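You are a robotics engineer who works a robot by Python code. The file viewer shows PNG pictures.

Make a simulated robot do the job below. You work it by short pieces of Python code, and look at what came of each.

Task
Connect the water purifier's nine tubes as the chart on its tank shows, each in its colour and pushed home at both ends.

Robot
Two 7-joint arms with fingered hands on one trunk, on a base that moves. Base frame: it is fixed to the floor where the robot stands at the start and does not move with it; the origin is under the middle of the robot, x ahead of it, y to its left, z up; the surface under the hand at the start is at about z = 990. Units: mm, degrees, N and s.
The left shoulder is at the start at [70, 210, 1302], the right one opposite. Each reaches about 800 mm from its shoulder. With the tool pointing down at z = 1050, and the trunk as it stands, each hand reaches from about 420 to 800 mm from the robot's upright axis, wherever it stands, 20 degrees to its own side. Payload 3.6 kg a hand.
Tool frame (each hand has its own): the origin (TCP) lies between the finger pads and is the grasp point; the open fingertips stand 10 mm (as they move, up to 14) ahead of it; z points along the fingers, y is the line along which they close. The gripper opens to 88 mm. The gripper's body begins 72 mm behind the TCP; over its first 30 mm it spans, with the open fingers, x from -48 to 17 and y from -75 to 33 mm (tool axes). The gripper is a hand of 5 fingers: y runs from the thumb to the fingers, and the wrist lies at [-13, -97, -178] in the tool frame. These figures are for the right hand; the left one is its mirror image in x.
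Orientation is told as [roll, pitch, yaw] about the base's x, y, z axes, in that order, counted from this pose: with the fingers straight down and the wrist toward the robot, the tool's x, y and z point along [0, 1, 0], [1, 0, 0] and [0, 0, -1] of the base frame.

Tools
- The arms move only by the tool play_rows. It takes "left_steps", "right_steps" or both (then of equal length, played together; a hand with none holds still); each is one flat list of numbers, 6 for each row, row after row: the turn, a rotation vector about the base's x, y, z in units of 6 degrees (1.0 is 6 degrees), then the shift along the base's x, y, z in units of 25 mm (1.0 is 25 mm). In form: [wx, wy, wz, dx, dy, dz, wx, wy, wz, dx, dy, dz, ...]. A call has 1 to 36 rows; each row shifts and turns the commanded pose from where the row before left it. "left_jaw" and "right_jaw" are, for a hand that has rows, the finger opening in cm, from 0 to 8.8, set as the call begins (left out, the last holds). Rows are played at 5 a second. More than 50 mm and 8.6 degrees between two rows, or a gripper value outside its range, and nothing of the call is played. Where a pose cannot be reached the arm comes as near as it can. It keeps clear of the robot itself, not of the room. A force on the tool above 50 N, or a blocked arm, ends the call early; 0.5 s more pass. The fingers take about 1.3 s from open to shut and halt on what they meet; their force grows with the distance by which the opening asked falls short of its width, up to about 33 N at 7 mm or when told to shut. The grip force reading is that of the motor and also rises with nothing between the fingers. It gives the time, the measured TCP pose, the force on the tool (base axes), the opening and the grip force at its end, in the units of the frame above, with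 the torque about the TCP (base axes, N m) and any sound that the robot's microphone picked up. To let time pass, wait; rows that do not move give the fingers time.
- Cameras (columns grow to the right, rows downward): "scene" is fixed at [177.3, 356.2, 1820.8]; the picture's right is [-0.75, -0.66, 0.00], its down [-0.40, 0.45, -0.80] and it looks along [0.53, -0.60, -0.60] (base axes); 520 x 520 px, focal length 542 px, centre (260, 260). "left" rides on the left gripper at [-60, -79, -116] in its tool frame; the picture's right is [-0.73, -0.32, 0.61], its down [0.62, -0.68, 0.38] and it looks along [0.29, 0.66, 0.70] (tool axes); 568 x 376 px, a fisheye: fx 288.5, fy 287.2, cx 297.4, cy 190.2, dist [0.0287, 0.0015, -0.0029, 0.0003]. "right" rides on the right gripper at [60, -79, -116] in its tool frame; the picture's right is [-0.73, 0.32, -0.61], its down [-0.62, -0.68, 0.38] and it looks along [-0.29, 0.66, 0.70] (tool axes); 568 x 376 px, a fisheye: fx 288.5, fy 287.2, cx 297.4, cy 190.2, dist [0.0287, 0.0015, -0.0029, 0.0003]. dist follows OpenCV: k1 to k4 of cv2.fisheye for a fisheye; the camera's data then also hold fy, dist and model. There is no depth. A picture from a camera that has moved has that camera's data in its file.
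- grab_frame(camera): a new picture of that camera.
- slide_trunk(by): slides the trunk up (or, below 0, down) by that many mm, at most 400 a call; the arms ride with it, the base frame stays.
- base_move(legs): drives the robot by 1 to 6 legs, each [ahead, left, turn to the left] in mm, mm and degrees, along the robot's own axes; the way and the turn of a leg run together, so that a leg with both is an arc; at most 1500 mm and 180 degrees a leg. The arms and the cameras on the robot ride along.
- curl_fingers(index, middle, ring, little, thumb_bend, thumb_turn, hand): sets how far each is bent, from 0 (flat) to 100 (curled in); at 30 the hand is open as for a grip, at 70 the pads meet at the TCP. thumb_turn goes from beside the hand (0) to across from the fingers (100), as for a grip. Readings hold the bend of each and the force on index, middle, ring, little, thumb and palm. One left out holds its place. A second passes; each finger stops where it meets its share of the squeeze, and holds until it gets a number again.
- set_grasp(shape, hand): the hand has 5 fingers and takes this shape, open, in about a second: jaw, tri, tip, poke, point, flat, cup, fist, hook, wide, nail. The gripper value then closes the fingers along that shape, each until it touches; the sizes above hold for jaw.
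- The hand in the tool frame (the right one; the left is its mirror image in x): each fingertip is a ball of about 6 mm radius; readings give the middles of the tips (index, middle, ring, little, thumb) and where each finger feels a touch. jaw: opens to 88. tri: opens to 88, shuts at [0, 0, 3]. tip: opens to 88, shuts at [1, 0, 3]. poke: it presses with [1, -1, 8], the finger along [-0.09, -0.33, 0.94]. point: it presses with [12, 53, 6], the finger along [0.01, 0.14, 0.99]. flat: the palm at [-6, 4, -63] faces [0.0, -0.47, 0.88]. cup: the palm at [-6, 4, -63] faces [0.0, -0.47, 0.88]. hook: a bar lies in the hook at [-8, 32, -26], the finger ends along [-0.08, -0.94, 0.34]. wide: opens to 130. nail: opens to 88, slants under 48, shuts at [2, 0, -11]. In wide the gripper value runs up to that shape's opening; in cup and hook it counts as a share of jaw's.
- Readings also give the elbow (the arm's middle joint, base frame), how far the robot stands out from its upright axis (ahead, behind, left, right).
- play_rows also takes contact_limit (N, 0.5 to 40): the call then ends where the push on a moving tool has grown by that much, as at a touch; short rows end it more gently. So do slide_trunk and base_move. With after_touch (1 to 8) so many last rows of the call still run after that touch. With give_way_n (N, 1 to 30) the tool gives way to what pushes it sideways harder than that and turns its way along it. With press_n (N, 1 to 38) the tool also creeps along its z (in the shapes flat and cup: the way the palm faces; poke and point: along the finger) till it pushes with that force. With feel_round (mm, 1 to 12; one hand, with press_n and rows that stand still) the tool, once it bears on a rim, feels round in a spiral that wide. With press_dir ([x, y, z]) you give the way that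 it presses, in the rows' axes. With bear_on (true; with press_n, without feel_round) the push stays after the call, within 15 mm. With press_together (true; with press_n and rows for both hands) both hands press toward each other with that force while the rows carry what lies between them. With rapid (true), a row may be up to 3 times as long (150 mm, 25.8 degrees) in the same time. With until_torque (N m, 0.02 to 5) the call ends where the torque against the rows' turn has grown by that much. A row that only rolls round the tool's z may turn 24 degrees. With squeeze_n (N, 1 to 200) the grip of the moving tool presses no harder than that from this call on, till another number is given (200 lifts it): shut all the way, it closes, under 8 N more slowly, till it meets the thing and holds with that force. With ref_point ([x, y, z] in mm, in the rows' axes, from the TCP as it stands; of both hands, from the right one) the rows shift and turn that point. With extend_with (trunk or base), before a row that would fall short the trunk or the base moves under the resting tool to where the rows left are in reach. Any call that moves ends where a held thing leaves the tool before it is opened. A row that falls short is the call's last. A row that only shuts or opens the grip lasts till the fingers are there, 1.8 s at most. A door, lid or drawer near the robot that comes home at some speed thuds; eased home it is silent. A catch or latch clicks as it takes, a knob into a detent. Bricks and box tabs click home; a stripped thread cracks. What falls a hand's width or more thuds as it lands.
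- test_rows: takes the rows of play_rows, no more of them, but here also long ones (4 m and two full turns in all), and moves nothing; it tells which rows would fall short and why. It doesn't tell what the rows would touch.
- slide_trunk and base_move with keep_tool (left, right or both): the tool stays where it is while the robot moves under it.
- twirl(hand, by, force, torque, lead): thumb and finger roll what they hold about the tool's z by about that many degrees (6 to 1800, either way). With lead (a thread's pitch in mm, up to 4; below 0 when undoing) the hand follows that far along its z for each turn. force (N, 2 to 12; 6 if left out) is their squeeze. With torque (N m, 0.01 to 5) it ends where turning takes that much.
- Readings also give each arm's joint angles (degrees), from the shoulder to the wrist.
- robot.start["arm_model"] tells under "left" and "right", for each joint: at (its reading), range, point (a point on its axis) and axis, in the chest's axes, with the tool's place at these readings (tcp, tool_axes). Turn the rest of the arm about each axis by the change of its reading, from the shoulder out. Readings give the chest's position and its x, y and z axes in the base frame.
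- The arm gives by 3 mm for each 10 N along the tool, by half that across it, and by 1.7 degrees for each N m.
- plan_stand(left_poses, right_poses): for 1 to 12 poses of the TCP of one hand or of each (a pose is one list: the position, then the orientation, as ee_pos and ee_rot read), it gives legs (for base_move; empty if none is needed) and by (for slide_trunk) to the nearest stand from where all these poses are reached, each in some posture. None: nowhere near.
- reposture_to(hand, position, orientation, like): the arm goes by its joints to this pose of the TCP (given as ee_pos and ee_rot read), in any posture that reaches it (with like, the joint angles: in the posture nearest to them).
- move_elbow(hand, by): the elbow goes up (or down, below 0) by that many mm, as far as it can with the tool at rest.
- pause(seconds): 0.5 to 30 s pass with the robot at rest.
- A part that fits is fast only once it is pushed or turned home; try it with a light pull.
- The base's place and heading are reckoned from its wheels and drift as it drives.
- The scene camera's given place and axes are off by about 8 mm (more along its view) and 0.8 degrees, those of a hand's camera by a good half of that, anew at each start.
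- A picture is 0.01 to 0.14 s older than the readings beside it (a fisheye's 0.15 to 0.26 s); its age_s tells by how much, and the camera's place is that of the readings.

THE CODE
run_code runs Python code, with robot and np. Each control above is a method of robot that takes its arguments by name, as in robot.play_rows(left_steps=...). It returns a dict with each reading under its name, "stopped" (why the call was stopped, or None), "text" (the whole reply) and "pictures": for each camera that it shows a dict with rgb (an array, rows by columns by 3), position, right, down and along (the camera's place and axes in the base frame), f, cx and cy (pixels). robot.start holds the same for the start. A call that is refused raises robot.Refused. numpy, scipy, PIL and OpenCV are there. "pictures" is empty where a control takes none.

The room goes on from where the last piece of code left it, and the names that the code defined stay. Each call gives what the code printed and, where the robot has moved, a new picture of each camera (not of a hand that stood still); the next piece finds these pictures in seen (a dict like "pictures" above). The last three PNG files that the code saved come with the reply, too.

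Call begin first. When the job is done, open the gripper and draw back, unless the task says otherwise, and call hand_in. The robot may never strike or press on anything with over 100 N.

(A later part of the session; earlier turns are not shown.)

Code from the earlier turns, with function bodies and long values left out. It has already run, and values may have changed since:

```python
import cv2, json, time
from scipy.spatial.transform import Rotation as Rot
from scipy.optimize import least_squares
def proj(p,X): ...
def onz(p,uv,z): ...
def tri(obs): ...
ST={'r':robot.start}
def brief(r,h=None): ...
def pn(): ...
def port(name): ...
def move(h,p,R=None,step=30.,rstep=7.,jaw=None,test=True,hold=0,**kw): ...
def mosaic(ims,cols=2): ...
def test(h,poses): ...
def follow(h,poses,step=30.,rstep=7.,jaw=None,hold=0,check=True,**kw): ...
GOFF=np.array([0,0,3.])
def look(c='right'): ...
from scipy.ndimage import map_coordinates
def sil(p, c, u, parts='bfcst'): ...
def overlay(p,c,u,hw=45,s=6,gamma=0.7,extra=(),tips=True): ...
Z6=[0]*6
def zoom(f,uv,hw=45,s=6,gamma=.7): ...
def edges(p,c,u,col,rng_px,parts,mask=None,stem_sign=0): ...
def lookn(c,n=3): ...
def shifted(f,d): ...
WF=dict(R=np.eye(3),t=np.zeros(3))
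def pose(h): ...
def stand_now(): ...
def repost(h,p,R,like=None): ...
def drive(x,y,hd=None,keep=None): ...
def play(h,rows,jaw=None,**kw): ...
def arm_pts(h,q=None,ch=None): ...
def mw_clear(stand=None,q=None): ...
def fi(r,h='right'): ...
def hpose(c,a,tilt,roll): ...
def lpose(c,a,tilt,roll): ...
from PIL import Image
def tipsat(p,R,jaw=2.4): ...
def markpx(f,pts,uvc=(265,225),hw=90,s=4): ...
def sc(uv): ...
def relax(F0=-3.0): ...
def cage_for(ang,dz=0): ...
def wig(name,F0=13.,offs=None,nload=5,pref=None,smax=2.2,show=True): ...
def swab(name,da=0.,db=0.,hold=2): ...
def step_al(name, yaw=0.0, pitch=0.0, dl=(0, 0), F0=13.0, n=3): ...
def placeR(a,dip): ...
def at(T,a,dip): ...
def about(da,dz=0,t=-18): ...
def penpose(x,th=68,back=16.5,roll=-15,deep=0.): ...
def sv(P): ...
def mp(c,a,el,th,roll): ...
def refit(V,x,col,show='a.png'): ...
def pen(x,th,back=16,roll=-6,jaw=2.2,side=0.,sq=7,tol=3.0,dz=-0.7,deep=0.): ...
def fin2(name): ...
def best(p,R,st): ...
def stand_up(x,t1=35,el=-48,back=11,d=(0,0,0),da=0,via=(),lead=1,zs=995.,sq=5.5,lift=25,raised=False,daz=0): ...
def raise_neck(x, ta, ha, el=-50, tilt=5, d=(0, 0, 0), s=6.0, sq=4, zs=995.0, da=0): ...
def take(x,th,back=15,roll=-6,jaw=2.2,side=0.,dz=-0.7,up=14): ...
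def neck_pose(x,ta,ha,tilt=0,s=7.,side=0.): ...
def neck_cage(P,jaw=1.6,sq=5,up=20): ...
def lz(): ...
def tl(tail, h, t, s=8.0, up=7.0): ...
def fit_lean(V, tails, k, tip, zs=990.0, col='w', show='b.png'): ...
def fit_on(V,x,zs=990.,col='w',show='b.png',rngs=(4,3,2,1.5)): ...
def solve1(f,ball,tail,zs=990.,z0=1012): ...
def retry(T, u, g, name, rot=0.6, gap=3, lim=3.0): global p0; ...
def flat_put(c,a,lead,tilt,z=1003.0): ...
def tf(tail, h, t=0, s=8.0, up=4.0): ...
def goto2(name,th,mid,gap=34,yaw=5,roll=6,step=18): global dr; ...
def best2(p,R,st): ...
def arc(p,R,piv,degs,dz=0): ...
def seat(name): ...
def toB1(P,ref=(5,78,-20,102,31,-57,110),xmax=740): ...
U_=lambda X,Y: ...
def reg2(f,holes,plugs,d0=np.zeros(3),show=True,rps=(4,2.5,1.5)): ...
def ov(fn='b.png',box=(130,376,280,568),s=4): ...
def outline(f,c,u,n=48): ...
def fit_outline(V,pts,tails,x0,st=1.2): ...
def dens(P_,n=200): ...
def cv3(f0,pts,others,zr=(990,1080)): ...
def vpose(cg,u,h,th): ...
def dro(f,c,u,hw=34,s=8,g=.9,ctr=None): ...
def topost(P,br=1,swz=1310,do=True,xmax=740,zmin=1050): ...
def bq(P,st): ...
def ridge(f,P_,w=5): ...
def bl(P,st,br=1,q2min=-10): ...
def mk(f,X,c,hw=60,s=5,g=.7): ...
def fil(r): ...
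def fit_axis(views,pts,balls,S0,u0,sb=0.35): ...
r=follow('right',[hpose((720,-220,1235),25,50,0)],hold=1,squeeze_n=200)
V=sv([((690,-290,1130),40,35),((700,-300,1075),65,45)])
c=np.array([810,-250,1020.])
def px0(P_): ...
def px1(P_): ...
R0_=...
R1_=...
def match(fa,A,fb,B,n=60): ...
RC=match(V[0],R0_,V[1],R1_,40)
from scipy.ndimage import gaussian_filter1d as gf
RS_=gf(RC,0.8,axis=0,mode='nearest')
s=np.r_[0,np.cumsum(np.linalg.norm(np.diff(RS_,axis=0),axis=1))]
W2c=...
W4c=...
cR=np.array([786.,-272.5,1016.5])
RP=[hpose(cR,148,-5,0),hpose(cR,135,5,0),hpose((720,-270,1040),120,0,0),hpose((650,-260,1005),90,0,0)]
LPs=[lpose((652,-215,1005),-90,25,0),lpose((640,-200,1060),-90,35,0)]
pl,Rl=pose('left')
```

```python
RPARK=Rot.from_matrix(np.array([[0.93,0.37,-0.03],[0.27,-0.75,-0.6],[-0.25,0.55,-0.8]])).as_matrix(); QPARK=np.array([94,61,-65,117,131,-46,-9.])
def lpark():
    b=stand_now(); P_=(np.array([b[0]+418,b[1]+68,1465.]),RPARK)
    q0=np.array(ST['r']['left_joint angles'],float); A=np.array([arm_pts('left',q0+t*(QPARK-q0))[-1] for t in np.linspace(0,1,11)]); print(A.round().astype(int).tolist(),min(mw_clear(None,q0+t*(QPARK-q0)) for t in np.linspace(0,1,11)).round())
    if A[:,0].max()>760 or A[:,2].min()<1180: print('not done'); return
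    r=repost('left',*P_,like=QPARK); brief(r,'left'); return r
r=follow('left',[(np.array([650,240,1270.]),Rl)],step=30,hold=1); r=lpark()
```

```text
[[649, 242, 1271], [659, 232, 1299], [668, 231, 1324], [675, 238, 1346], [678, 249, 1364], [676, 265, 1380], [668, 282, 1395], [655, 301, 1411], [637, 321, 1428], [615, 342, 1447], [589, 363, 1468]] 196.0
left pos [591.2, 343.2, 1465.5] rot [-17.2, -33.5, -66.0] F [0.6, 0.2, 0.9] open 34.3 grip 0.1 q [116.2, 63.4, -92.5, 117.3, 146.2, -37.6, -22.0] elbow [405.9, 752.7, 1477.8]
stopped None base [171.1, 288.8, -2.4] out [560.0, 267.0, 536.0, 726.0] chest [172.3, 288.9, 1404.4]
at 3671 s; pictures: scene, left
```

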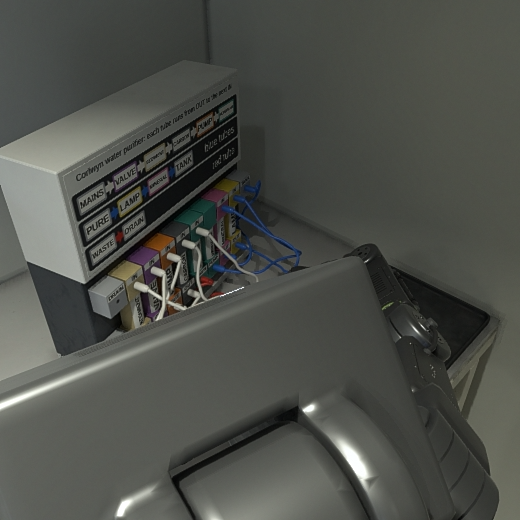

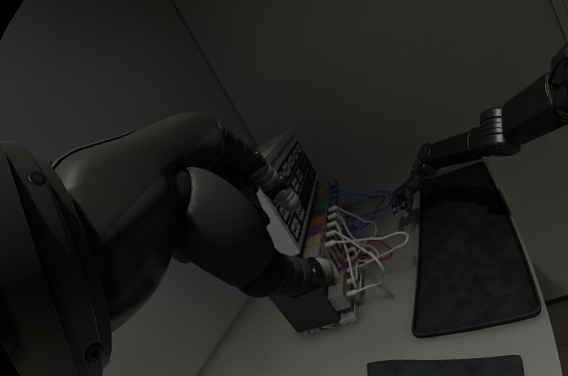

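```python
r=follow('right',[hpose((665,-290,1120),95,10,0)],hold=1); brief(r,'right')
r=drive(178,-30,0,keep='right'); brief(r,'right'); brief(r,'left')
r=follow('right',[hpose((705,-300,1100),70,30,0)],hold=3); brief(r,'right')
f=lookn('right',3)
Image.fromarray(mk(f,[port(n)-k*pn() for n in ('L1','L2','L3','L4','L5','L6','U2','U3','U4','U5') for k in (0,28)],(200,110),hw=110,s=5)).save('a.png')
```

```text
right pos [640.0, -312.3, 1122.6] rot [10.1, 0.0, 3.2] F [-0.3, -0.6, 0.0] open 21.6 grip 0.0 q [24.1, 68.0, -12.7, 59.1, 94.1, -63.2, -32.8] elbow [293.5, -205.9, 1303.1]
stopped None base [171.1, 288.8, -2.4] out [534.0, 267.0, 536.0, 692.0] chest [172.1, 288.9, 1404.4]
base [ 174.6  -24.8   -0.1 1403.7] None
right pos [639.7, -311.6, 1122.1] rot [10.2, 0.1, 3.0] F [0.4, 0.1, 0.4] open 21.6 grip 0.0 q [19.4, 60.7, -25.7, 118.5, 50.4, -64.0, 38.2] elbow [292.1, -507.8, 1259.6]
stopped None base [160.2, -29.1, -2.0] out [526.0, 267.0, 537.0, 550.0] chest [163.5, -32.0, 1403.7]
left pos [581.9, 23.5, 1464.8] rot [-17.2, -33.5, -65.4] F [0.9, -0.2, 0.5] open 34.3 grip 0.0 q [116.4, 63.2, -92.4, 117.1, 146.2, -37.7, -21.7] elbow [393.7, 433.4, 1473.2]
stopped None base [160.2, -29.1, -2.0] out [526.0, 267.0, 537.0, 550.0] chest [163.5, -32.0, 1403.7]
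right pos [680.0, -323.9, 1102.9] rot [29.8, 0.1, -21.9] F [-0.4, 0.2, -0.3] open 21.6 grip 0.1 q [10.8, 52.6, -17.1, 111.5, 41.8, -55.2, 60.9] elbow [282.4, -484.3, 1218.9]
stopped None base [160.2, -29.0, -2.0] out [563.0, 267.0, 537.0, 527.0] chest [163.3, -31.9, 1403.7]
at 3682 s; pictures: scene, right, left, a.png
```

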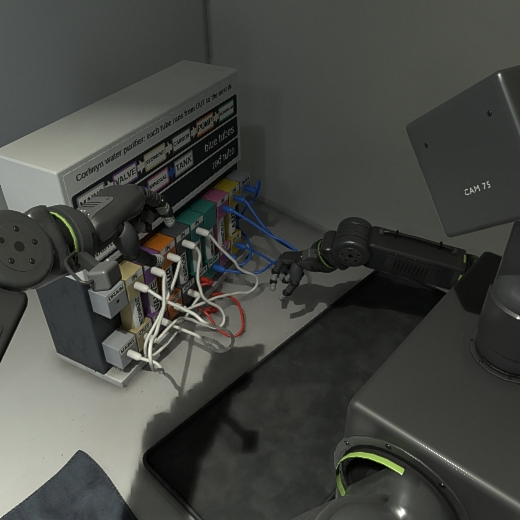

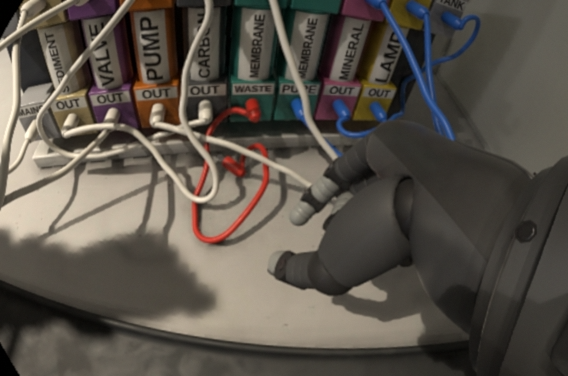

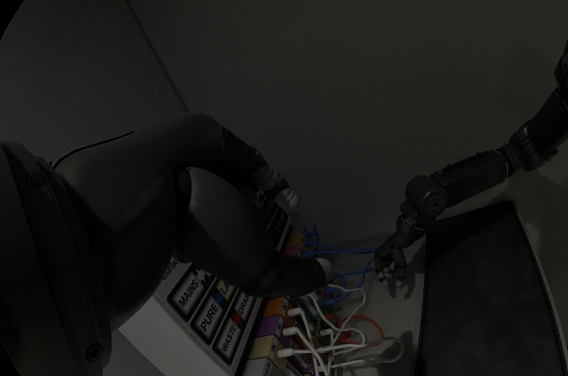

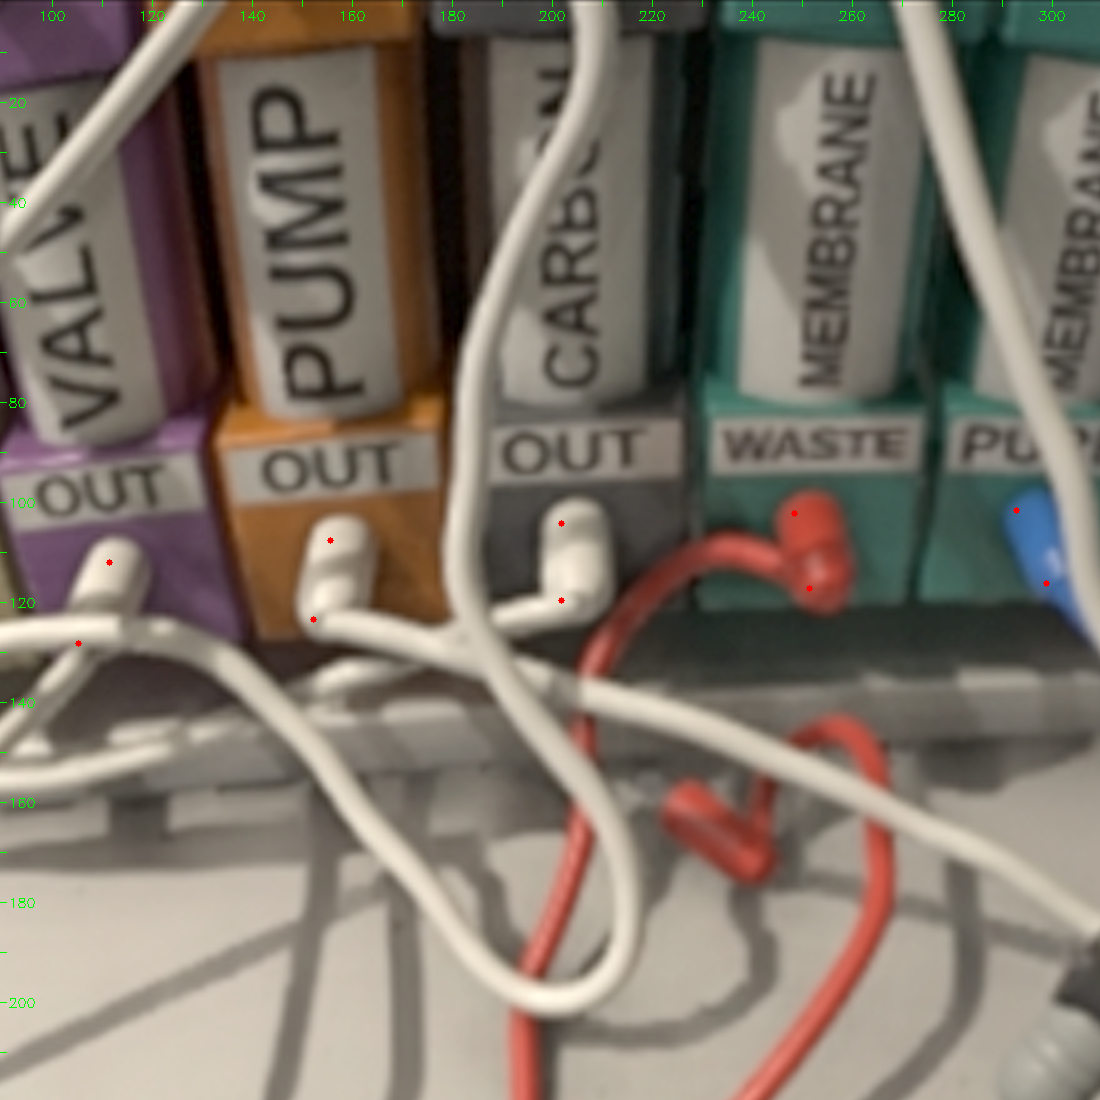

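```python
def reg3(f,plugs,d0=np.zeros(3),rps=(6,4,2.5,1.5),sig=(3,5,1.0),show=True):
    d0=np.array(d0,float); d=d0.copy(); S=lambda y:shifted(f,np.r_[y,0,0,0])
    for rp in rps:
        g=S(d); E={n:edges(g,port(n),pn(),c,rp,'bf') for n,c in plugs.items()}
        def res(y):
            g=S(y); o=list((y-d0*[1,1,0])/np.array(sig))
            for n in E:
                uv=proj(g,sil(g,port(n),pn(),'bf')[0]); o+=[w*(uv[i]-m)@nn/0.9 for i,m,nn,w in E[n]]
            return np.array(o)
        s=least_squares(res,d,loss='soft_l1'); d=s.x
    print('reg3',d.round(2),'cost',round(s.cost,1),{n:len(E[n]) for n in E}); g=S(d)
    if show: Image.fromarray(mosaic([overlay(g,port(n),pn(),hw=24,s=6,tips=False) for n in plugs],len(plugs))).save('c.png')
    return g,np.r_[d,0,0,0]
g,d=reg3(f,{'L1':'w','L3':'w','L4':'w','L5':'r','L8':'b'},d0=[1.5,3,0])
WF['t']=WF['t']+np.array([d[0],d[1],0])
V=sv([((745,-320,1075),120,5)]); brief(ST['r'],'right')
Image.fromarray(mosaic([mk(f_,RC[18:],proj(f_,cR)[0],hw=70,s=4) for f_ in (g,V[0])],2)).save('a.png')
```

```text
reg3 [1.13 3.38 0.18] cost 6.3 {'L1': 20, 'L3': 25, 'L4': 26, 'L5': 23, 'L8': 26}
right pos [719.7, -346.7, 1078.0] rot [5.0, -0.1, 28.4] F [-0.1, 0.7, 0.2] open 21.6 grip 0.1 q [35.8, 50.4, -35.1, 85.5, 71.6, -59.2, -14.0] elbow [355.6, -474.7, 1249.0]
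stopped None base [160.2, -29.0, -2.0] out [616.0, 267.0, 537.0, 511.0] chest [163.7, -32.0, 1403.7]
at 3685 s; pictures: scene, right, c.png, a.png
```

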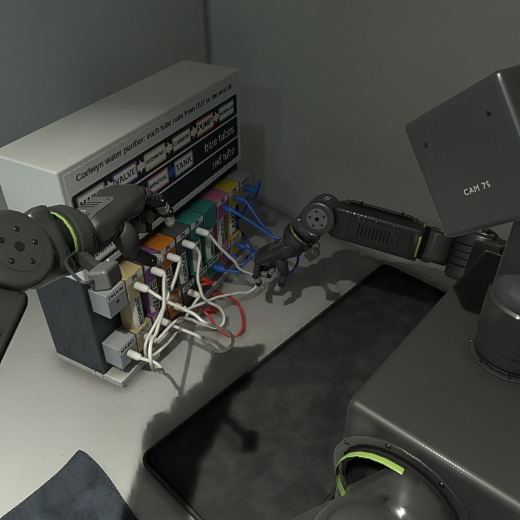

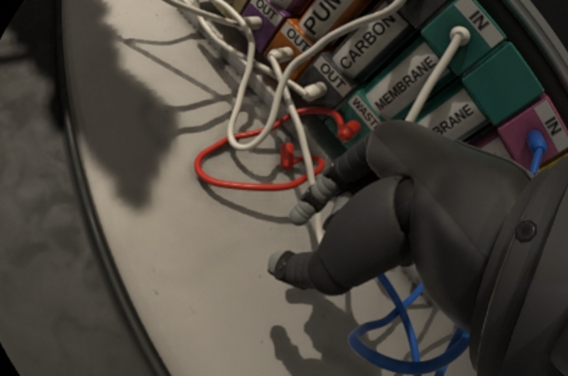

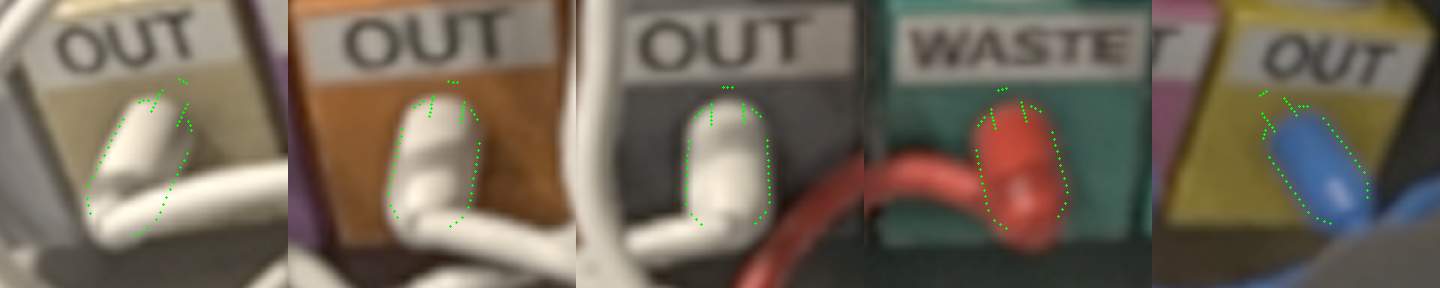

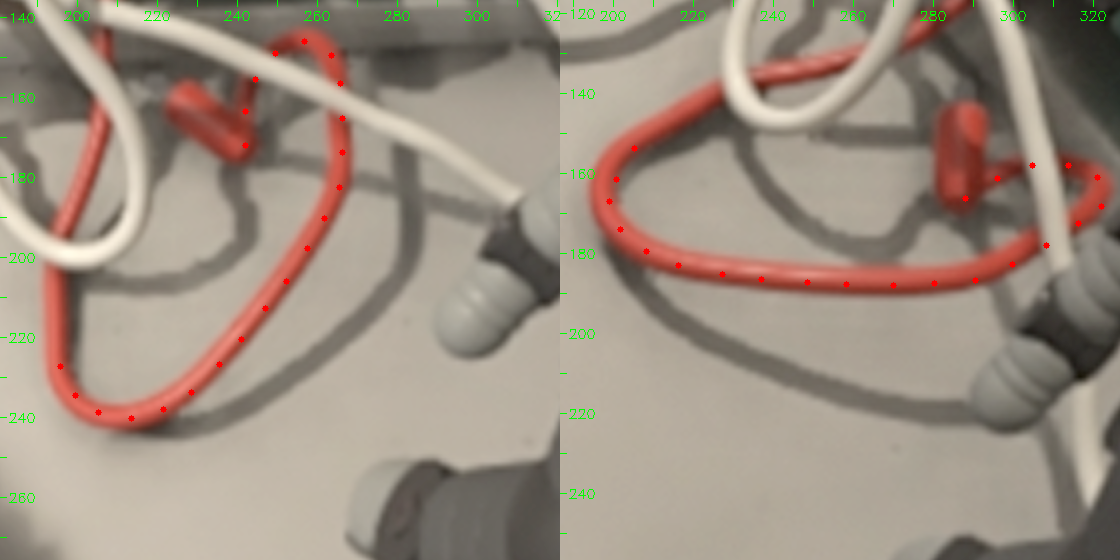

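```python
def ridger(f,P_,w=5):
    a=f['rgb'].astype(np.float32); g_=cv2.GaussianBlur(a[...,0]-(a[...,1]+a[...,2])/2,(0,0),1.0); D=dens(P_,40); t=np.gradient(D,axis=0); t/=np.linalg.norm(t,axis=1)[:,None]; n=np.c_[-t[:,1],t[:,0]]; s=np.arange(-w,w+.1,.25); out=[]
    for p_,nn in zip(D,n):
        q=p_+s[:,None]*nn; v_=map_coordinates(g_,[q[:,1],q[:,0]],order=1,mode='nearest'); ww=np.maximum(v_-0.5*v_.max(),0)+1e-9; out.append(p_+nn*(ww@s)/ww.sum())
    return np.array(out)
Aa=ridger(g,proj(g,RC[21:32])); Ab=ridger(V[0],proj(V[0],RC[20:33]))
Sx=cv3(g,Aa[::5],[(V[0],Ab)],zr=(990,1060))
```

```text
[ 762.8 -238.1  990. ] 0.2
[ 762.7 -248.3  999.8] 0.1
[ 767.6 -255.7 1005.2] 0.2
[ 774.  -262.1 1010.5] 0.0
[ 781.7 -268.  1014.5] 0.1
[ 788.9 -273.5 1019.8] 0.1
[ 798.  -278.5 1023.2] 0.1
[ 807.7 -282.2 1027. ] 0.1
at 3685 s; pictures: none, as the robot has not moved
```

```python
cR=np.array([778.0,-265.0,1011.8])
PR=hpose(cR,143,-12,-22); A=-PR[1][:,2]; print(np.round(tipsat(*PR,2.2)).tolist(),(PR[0]+PR[1]@[15,45,-48]).round(),(PR[0]+PR[1]@[-45,30,-48]).round())
r=follow('right',[(PR[0]+A*55+np.array([-15,-15,0]),PR[1]),(PR[0]+A*25,PR[1])],step=15,hold=1,jaw=2.4); f0=look()
r=move('right',*PR,step=3,contact_limit=2,test=False,hold=2); fi(r); f1=lookn('right',2)
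Image.fromarray(mosaic([mk(f_,Sx,(280,220),hw=80,s=4) for f_ in (f0,f1)],2)).save('a.png')
```

```text
[[783.0, -247.0, 1017.0], [793.0, -257.0, 1020.0], [768.0, -278.0, 1005.0]] [ 772. -230. 1072.] [ 808. -281. 1078.]
t 3689.2 open 25.4 ff [0.0, 0.0, 0.1] tips [[-0.1, 17.6, 3.1], [-7.5, -3.4, -38.8], [0.1, -18.1, 2.6]] F [-0.22, -0.22, 0.12] touch []
at 3689 s; pictures: scene, right, a.png
```

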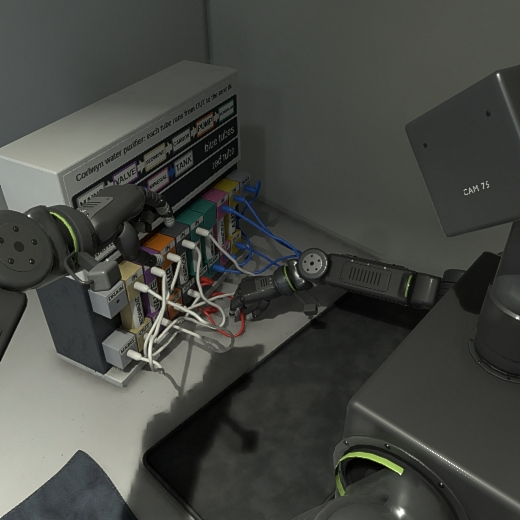

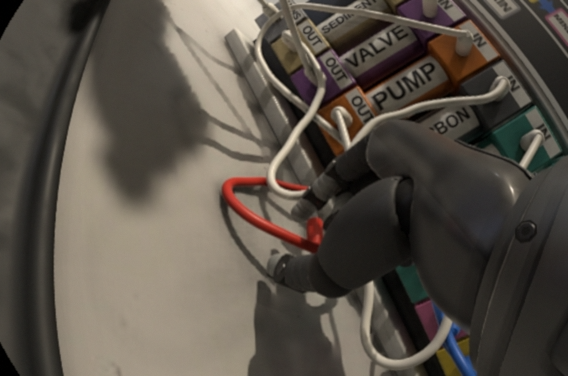

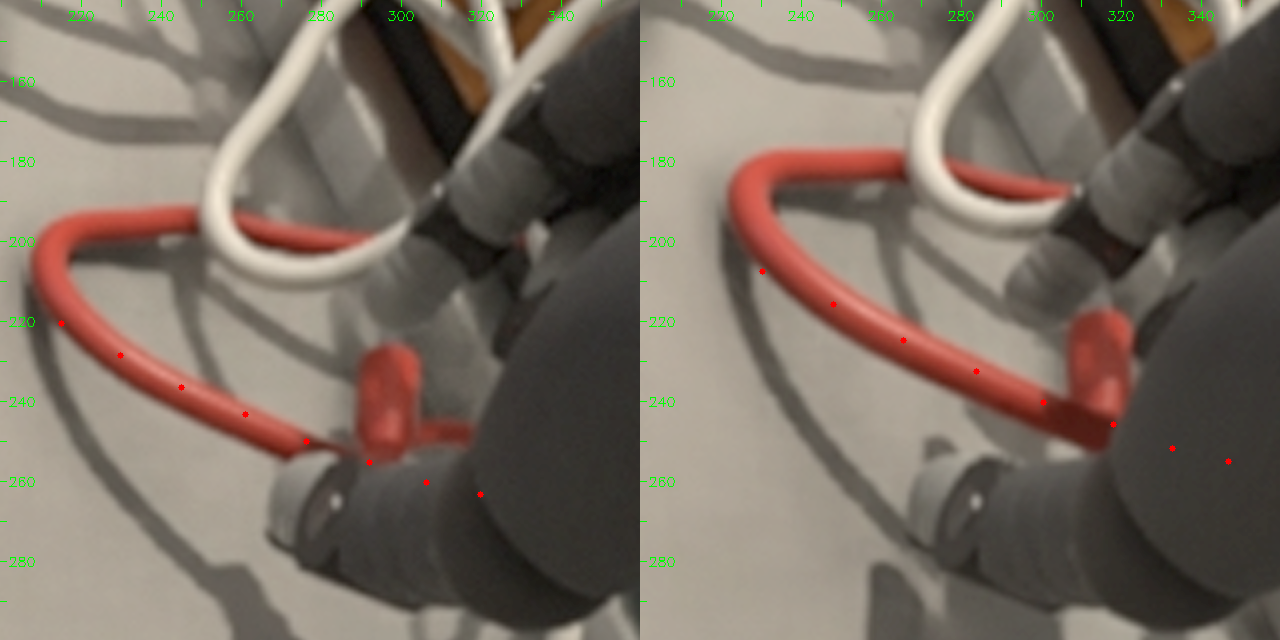

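```python
r=play('right',[Z6]*9,jaw=0,squeeze_n=5); fi(r); f0=look()
r=follow('right',[hpose((755,-272,1011),140,-10,-18),hpose((720,-278,1015),130,-8,-10)],step=6,rstep=3,hold=3); fi(r); f1=lookn('right',2); fs=lookn('scene',3)
Image.fromarray(mosaic([zoom(f0,(280,220),80,4,.7),zoom(f1,(280,220),80,4,.7),zoom(fs,(225,315),40,8,.7)],3)).save('a.png')
```

```text
t 3692.2 open 0.2 ff [0.1, 0.0, 0.1] tips [[0.8, 6.6, 4.0], [-7.2, -1.9, -47.2], [0.3, -8.2, 3.6]] F [-0.09, 0.1, 0.04] touch [] 
t 3695.1 open 0.2 ff [0.0, 0.0, 0.1] tips [[0.8, 6.6, 4.0], [-7.2, -1.9, -47.2], [0.3, -8.2, 3.6]] F [0.55, -0.16, -0.2] touch []
at 3695 s; pictures: scene, right, a.png
```

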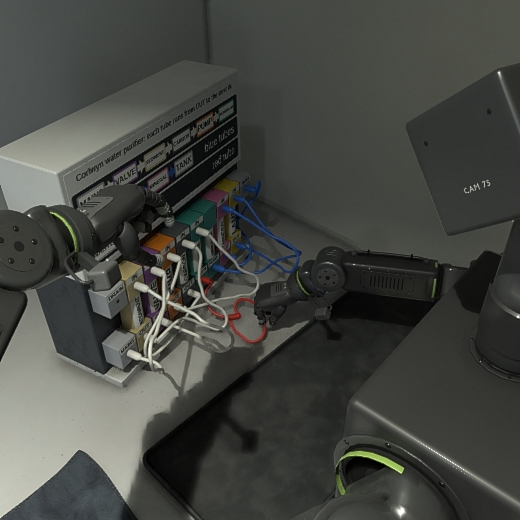

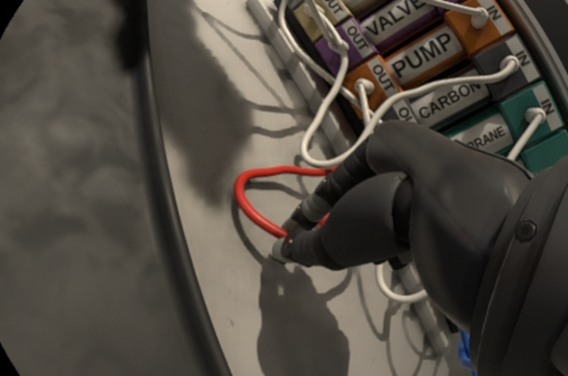

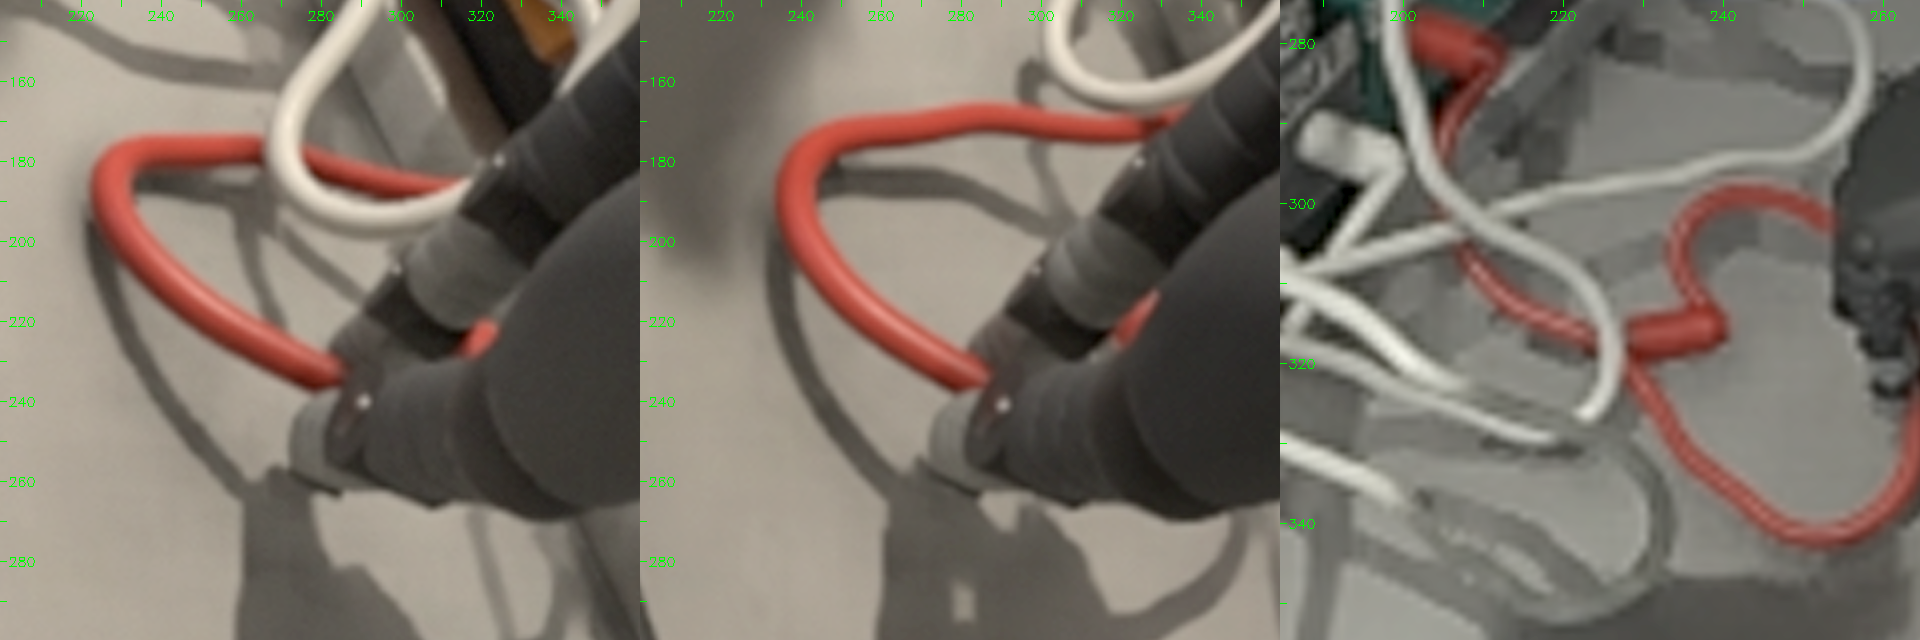

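```python
r=follow('right',[hpose((695,-290,1020),110,-5,-5),hpose((672,-285,1040),85,0,0)],step=6,rstep=3,hold=4); fi(r); f1=lookn('right',2); fs=lookn('scene',3); fl=lookn('left',3)
Image.fromarray(mosaic([zoom(fs,(255,320),50,7,.7),zoom(fl,(385,305),70,5,.6)],2)).save('a.png')
```

```text
t 3699.2 open 0.2 ff [0.0, 0.0, 0.0] tips [[0.8, 6.6, 4.0], [-7.2, -1.9, -47.2], [0.3, -8.2, 3.6]] F [0.7, -0.15, -0.45] touch []
at 3699 s; pictures: scene, right, a.png
```

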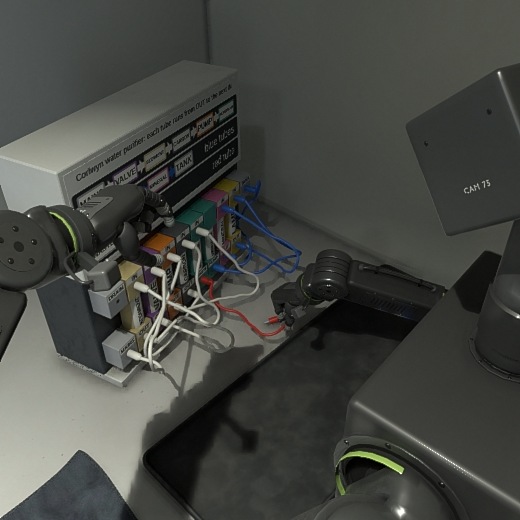

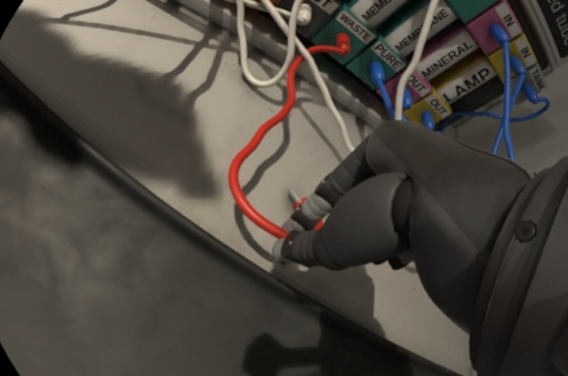

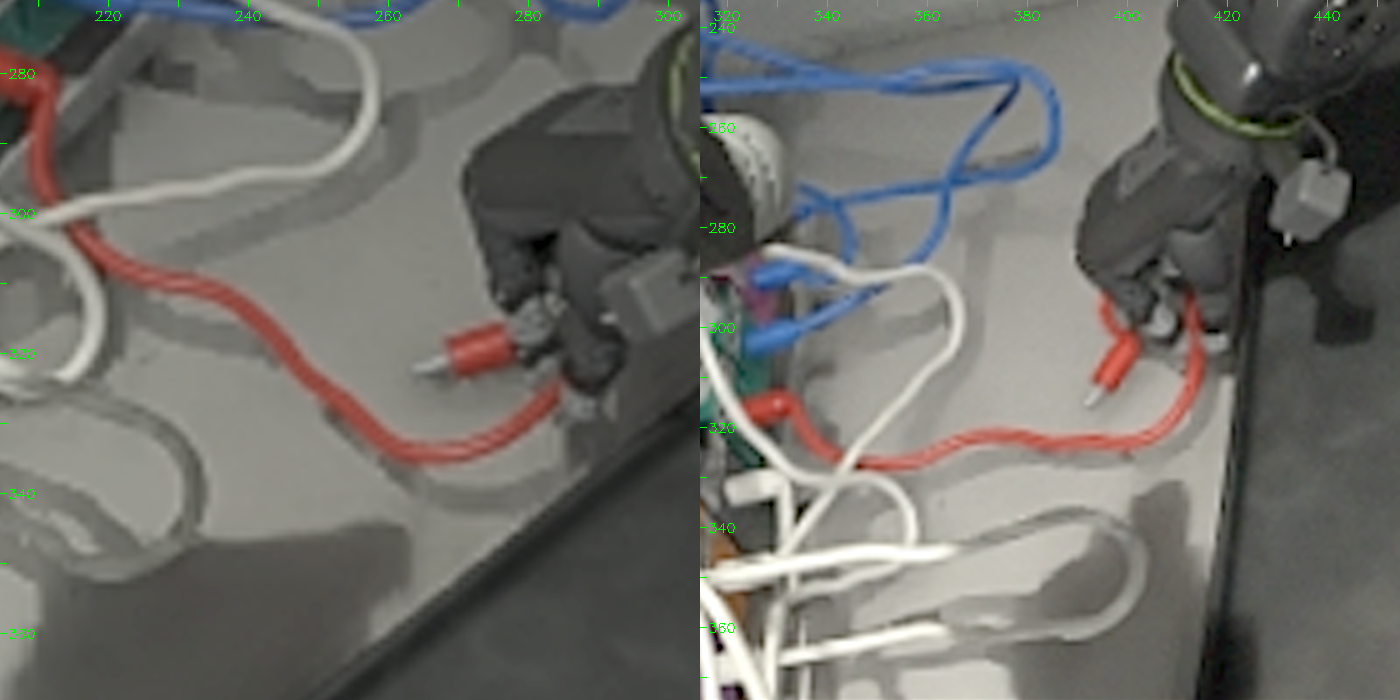

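```python
r=follow('right',[hpose((668,-290,1042),80,18,0)],step=6,rstep=3,hold=1)
LP=[lpose((640,-40,1330),-85,38,0),lpose((670,-130,1220),-110,32,0),lpose((685,-185,1150),-125,30,0)]
print(test('left',LP)); print([bl(PP,stand_now(),1,0) for PP in LP+[lpose((697,-243,1030),-130,30,0)]])
```

```text
True
[(17, [107, 39, -95, 127, 58, -60, 120]), (41, [95, 22, -103, 103, 62, -38, 89]), (34, [77, 11, -91, 81, 75, -39, 48]), (-50, [86, -25, -159, 43, -135, -20, -52])]
at 3701 s; pictures: scene, right
```

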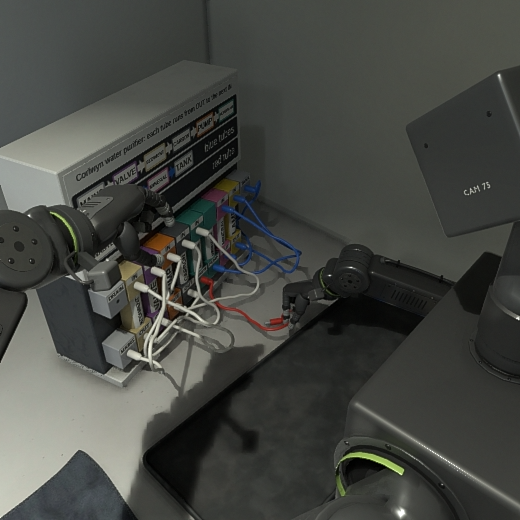

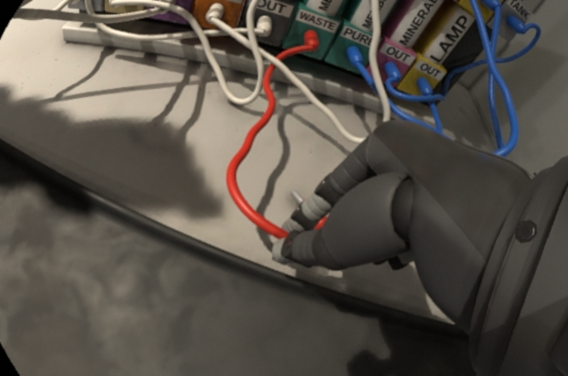

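```python
r=follow('left',LP[:2]+[lpose((680,-175,1175),-120,30,0)],step=25,hold=3,jaw=3.0,squeeze_n=200); brief(r,'left')
fl=lookn('left',4); fr=lookn('right',3)
for st in (stand_now(),stand_now()+[0,-50,0,0],stand_now()+[0,-50,0,-40]):
    for z_ in (1030,1070): print(st.round(),z_,[(h_,t_,bl(lpose((690,-243,z_),h_,t_,0),st,1,-15)[0]) for h_ in (-100,-115,-130) for t_ in (25,40)])
Image.fromarray(zoom(fl,proj(fl,[700,-290,1020])[0],70,7,.65)).save('a.png'); Image.fromarray(zoom(fr,(270,170),90,5,.7)).save('b.png')
```

```text
left pos [660.7, -196.9, 1178.6] rot [-30.1, 0.1, -32.0] F [0.6, -0.3, 0.3] open 29.0 grip 0.0 q [83.4, 14.7, -95.5, 90.4, 68.5, -38.3, 64.5] elbow [541.3, 217.9, 1364.7]
stopped None base [160.2, -29.0, -2.0] out [564.0, 267.0, 319.0, 487.0] chest [163.9, -32.5, 1405.4]
[ 176.  -21.   -0. 1405.] 1030 [(-100, 25, 16), (-100, 40, 22), (-115, 25, 17), (-115, 40, 20), (-130, 25, 15), (-130, 40, 14)]
[ 176.  -21.   -0. 1405.] 1070 [(-100, 25, 18), (-100, 40, 24), (-115, 25, 19), (-115, 40, 23), (-130, 25, 17), (-130, 40, 18)]
[ 176.  -71.   -0. 1405.] 1030 [(-100, 25, 26), (-100, 40, 31), (-115, 25, 27), (-115, 40, 30), (-130, 25, 25), (-130, 40, 25)]
[ 176.  -71.   -0. 1405.] 1070 [(-100, 25, 28), (-100, 40, 33), (-115, 25, 29), (-115, 40, 32), (-130, 25, 27), (-130, 40, 28)]
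[ 176.  -71.   -0. 1365.] 1030 [(-100, 25, 28), (-100, 40, 33), (-115, 25, 29), (-115, 40, 32), (-130, 25, 27), (-130, 40, 28)]
[ 176.  -71.   -0. 1365.] 1070 [(-100, 25, 28), (-100, 40, 34), (-115, 25, 30), (-115, 40, 34), (-130, 25, 29), (-130, 40, 30)]
at 3707 s; pictures: scene, left, a.png, b.png
```

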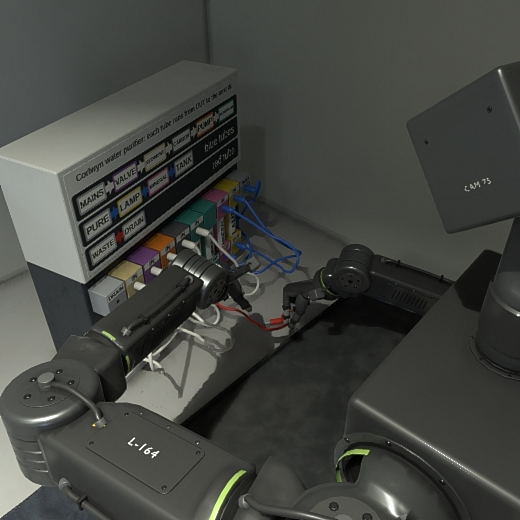

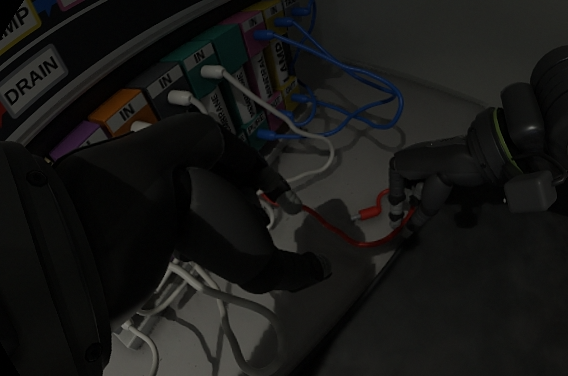

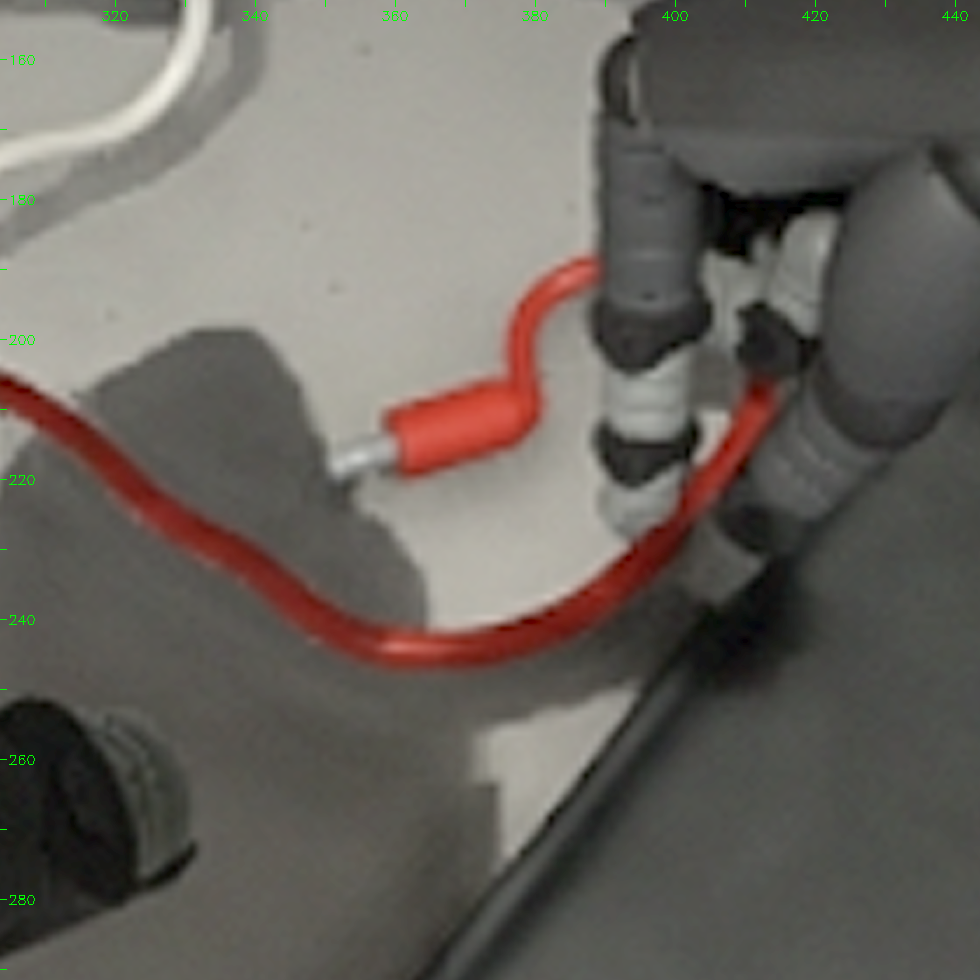

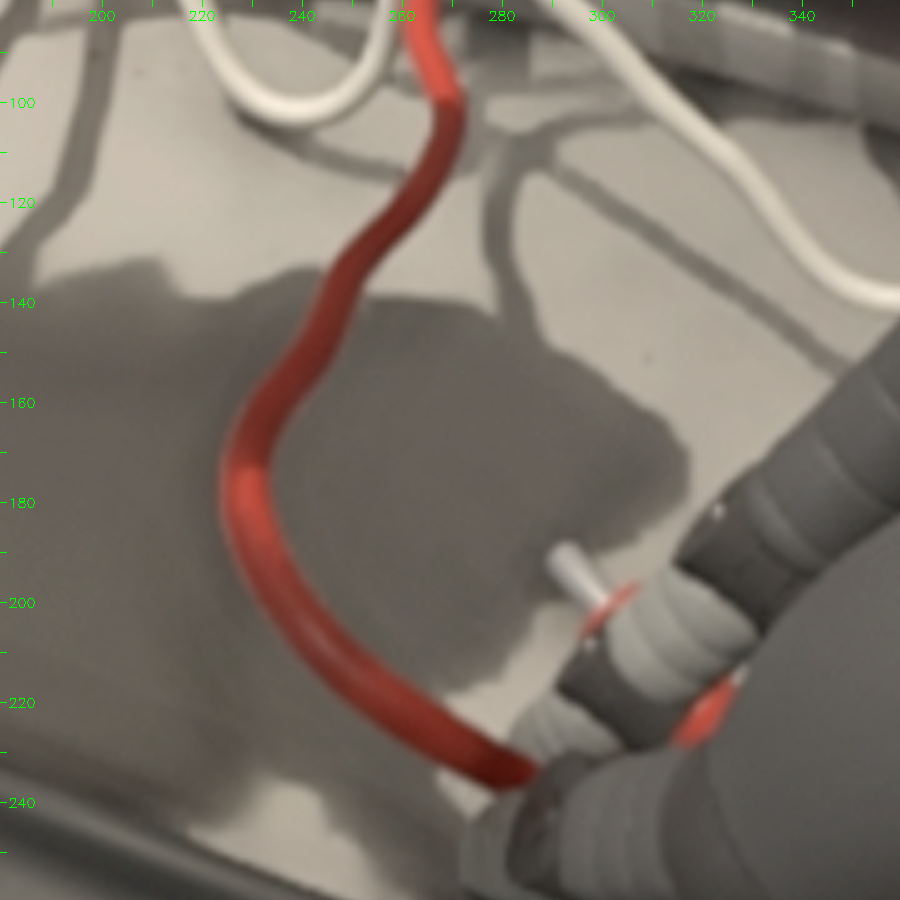

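```python
Al=ridger(fl,[(303,205),(315,213),(325,224),(338,232),(350,242),(362,245),(378,242),(392,235),(400,227)],4)
Ar=ridger(fr,[(269,103),(263,117),(250,133),(243,150),(231,165),(229,182),(237,202),(250,216),(268,228),(283,235)],4)
Sx=cv3(fl,Al[::3],[(fr,Ar)],zr=(990,1070))
print(onz(fl,(352,218.3),992.9),onz(fr,(293,191.5),992.9),tri([(fl,(352,218.3)),(fr,(293,191.5))]))
print(solve1(fl,(352,218.3),(378.5,209),zs=990.,z0=1015))
print(onz(fl,(378,198),1012),onz(fl,(388,190),1015),pose('right')[0]+pose('right')[1]@GOFF)
```

```text
[ 773.8 -252.  1041.2] 0.8
[ 763.  -252.4 1039.8] 0.1
[ 752.  -251.5 1039.5] 0.3
[ 741.  -248.9 1039.2] 0.2
[ 730.  -247.5 1040. ] 0.2
[ 719.7 -247.9 1040.2] 0.1
[ 709.4 -246.3 1040.5] 0.2
[ 699.9 -245.5 1041. ] 0.1
[ 690.5 -247.3 1043.5] 0.0
[ 682.2 -250.7 1046.8] 0.1
[ 673.6 -252.4 1056.2] 0.1
[ 673.7 -270.8 1037.2] 0.1
[ 670.6 -280.1 1038. ] 0.0
[ 667.  -285.7 1046. ] 3.3
[ 736.07 -295.97  992.9 ] [ 738.23 -295.59  992.9 ] (array([ 735.06, -294.56,  996.23]), [array([-0. , -0.3]), array([-0.5,  0.3])])
ball [ 736.1 -296.   992.9] tail [ 709.1 -315.4 1011.4] res [0.] x [ 728.9 -301.1  997.8   35.7  -29.1]
[ 728.91 -301.12  997.82   35.74  -29.13]
[ 718.3  -329.49 1012.  ] [ 713.03 -345.66 1015.  ] [ 667.82 -289.92 1042.23]
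at 3707 s; pictures: none, as the robot has not moved
```

```python
r=follow('right',[hpose((668,-292,1048),82,27,0)],step=6,rstep=3,hold=2)
for h_,t_ in ((-120,40),(-110,40),(-130,45)):
    PL=lpose((681,-251,1050),h_,t_,0); print(h_,t_,test('left',[(PL[0]-PL[1][:,2]*45,PL[1]),PL]))
fl=lookn('left',4); fr=lookn('right',3)
Image.fromarray(zoom(fl,(372,215),70,7,.65)).save('a.png'); Image.fromarray(zoom(fr,(270,170),90,5,.7)).save('b.png')
```

```text
-120 40 True
-110 40 True
-130 45 True
at 3708 s; pictures: scene, right, a.png, b.png
```

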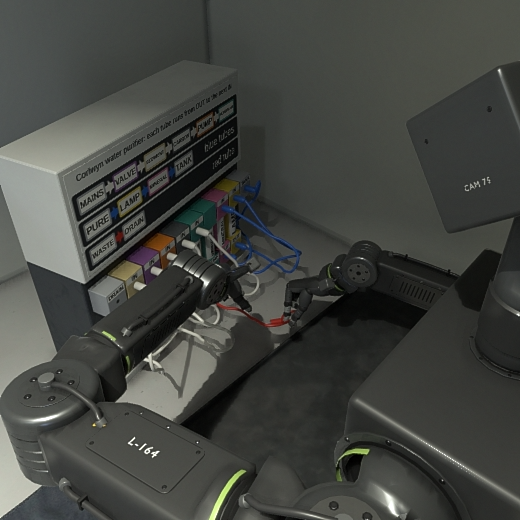

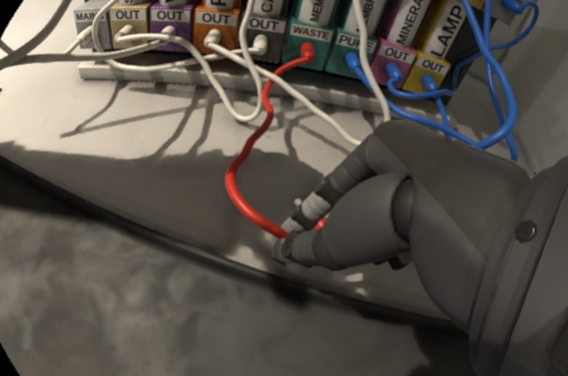

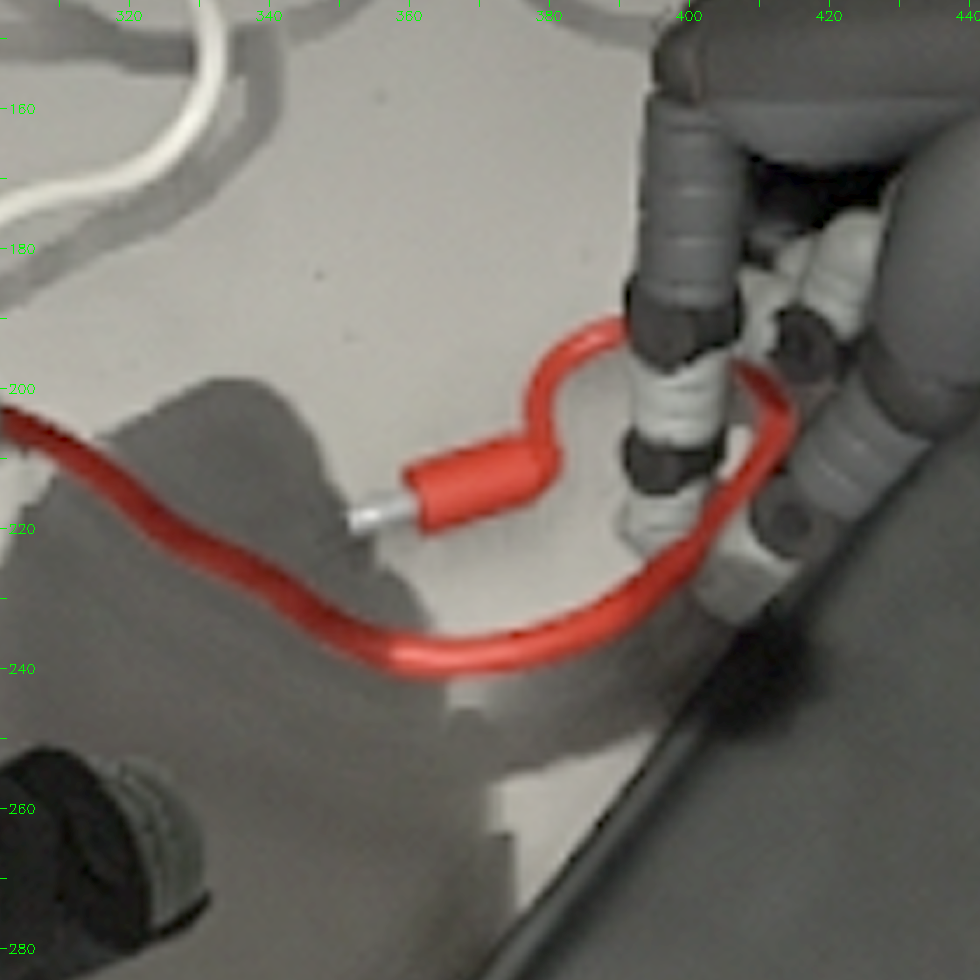

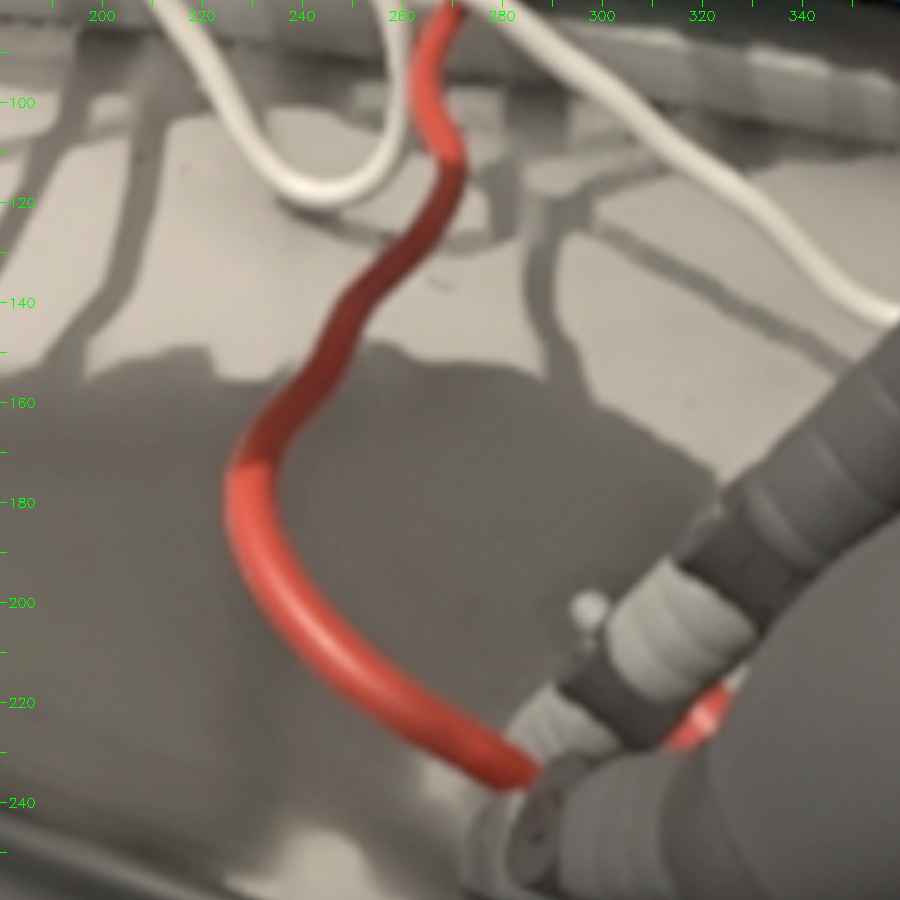

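```python
import inspect
fl=lookn('left',2); fr=lookn('right',2)
Image.fromarray(fl['rgb']).resize((1136,752),Image.LANCZOS).save('a.png')
Image.fromarray(fr['rgb']).resize((1136,752),Image.LANCZOS).save('b.png')
sc=robot.grab_frame(camera='scene')['pictures']['scene']
Image.fromarray(sc['rgb']).resize((1040,1040),Image.LANCZOS).save('c.png')
```

```text
at 3708 s; pictures: a.png, b.png, c.png
```

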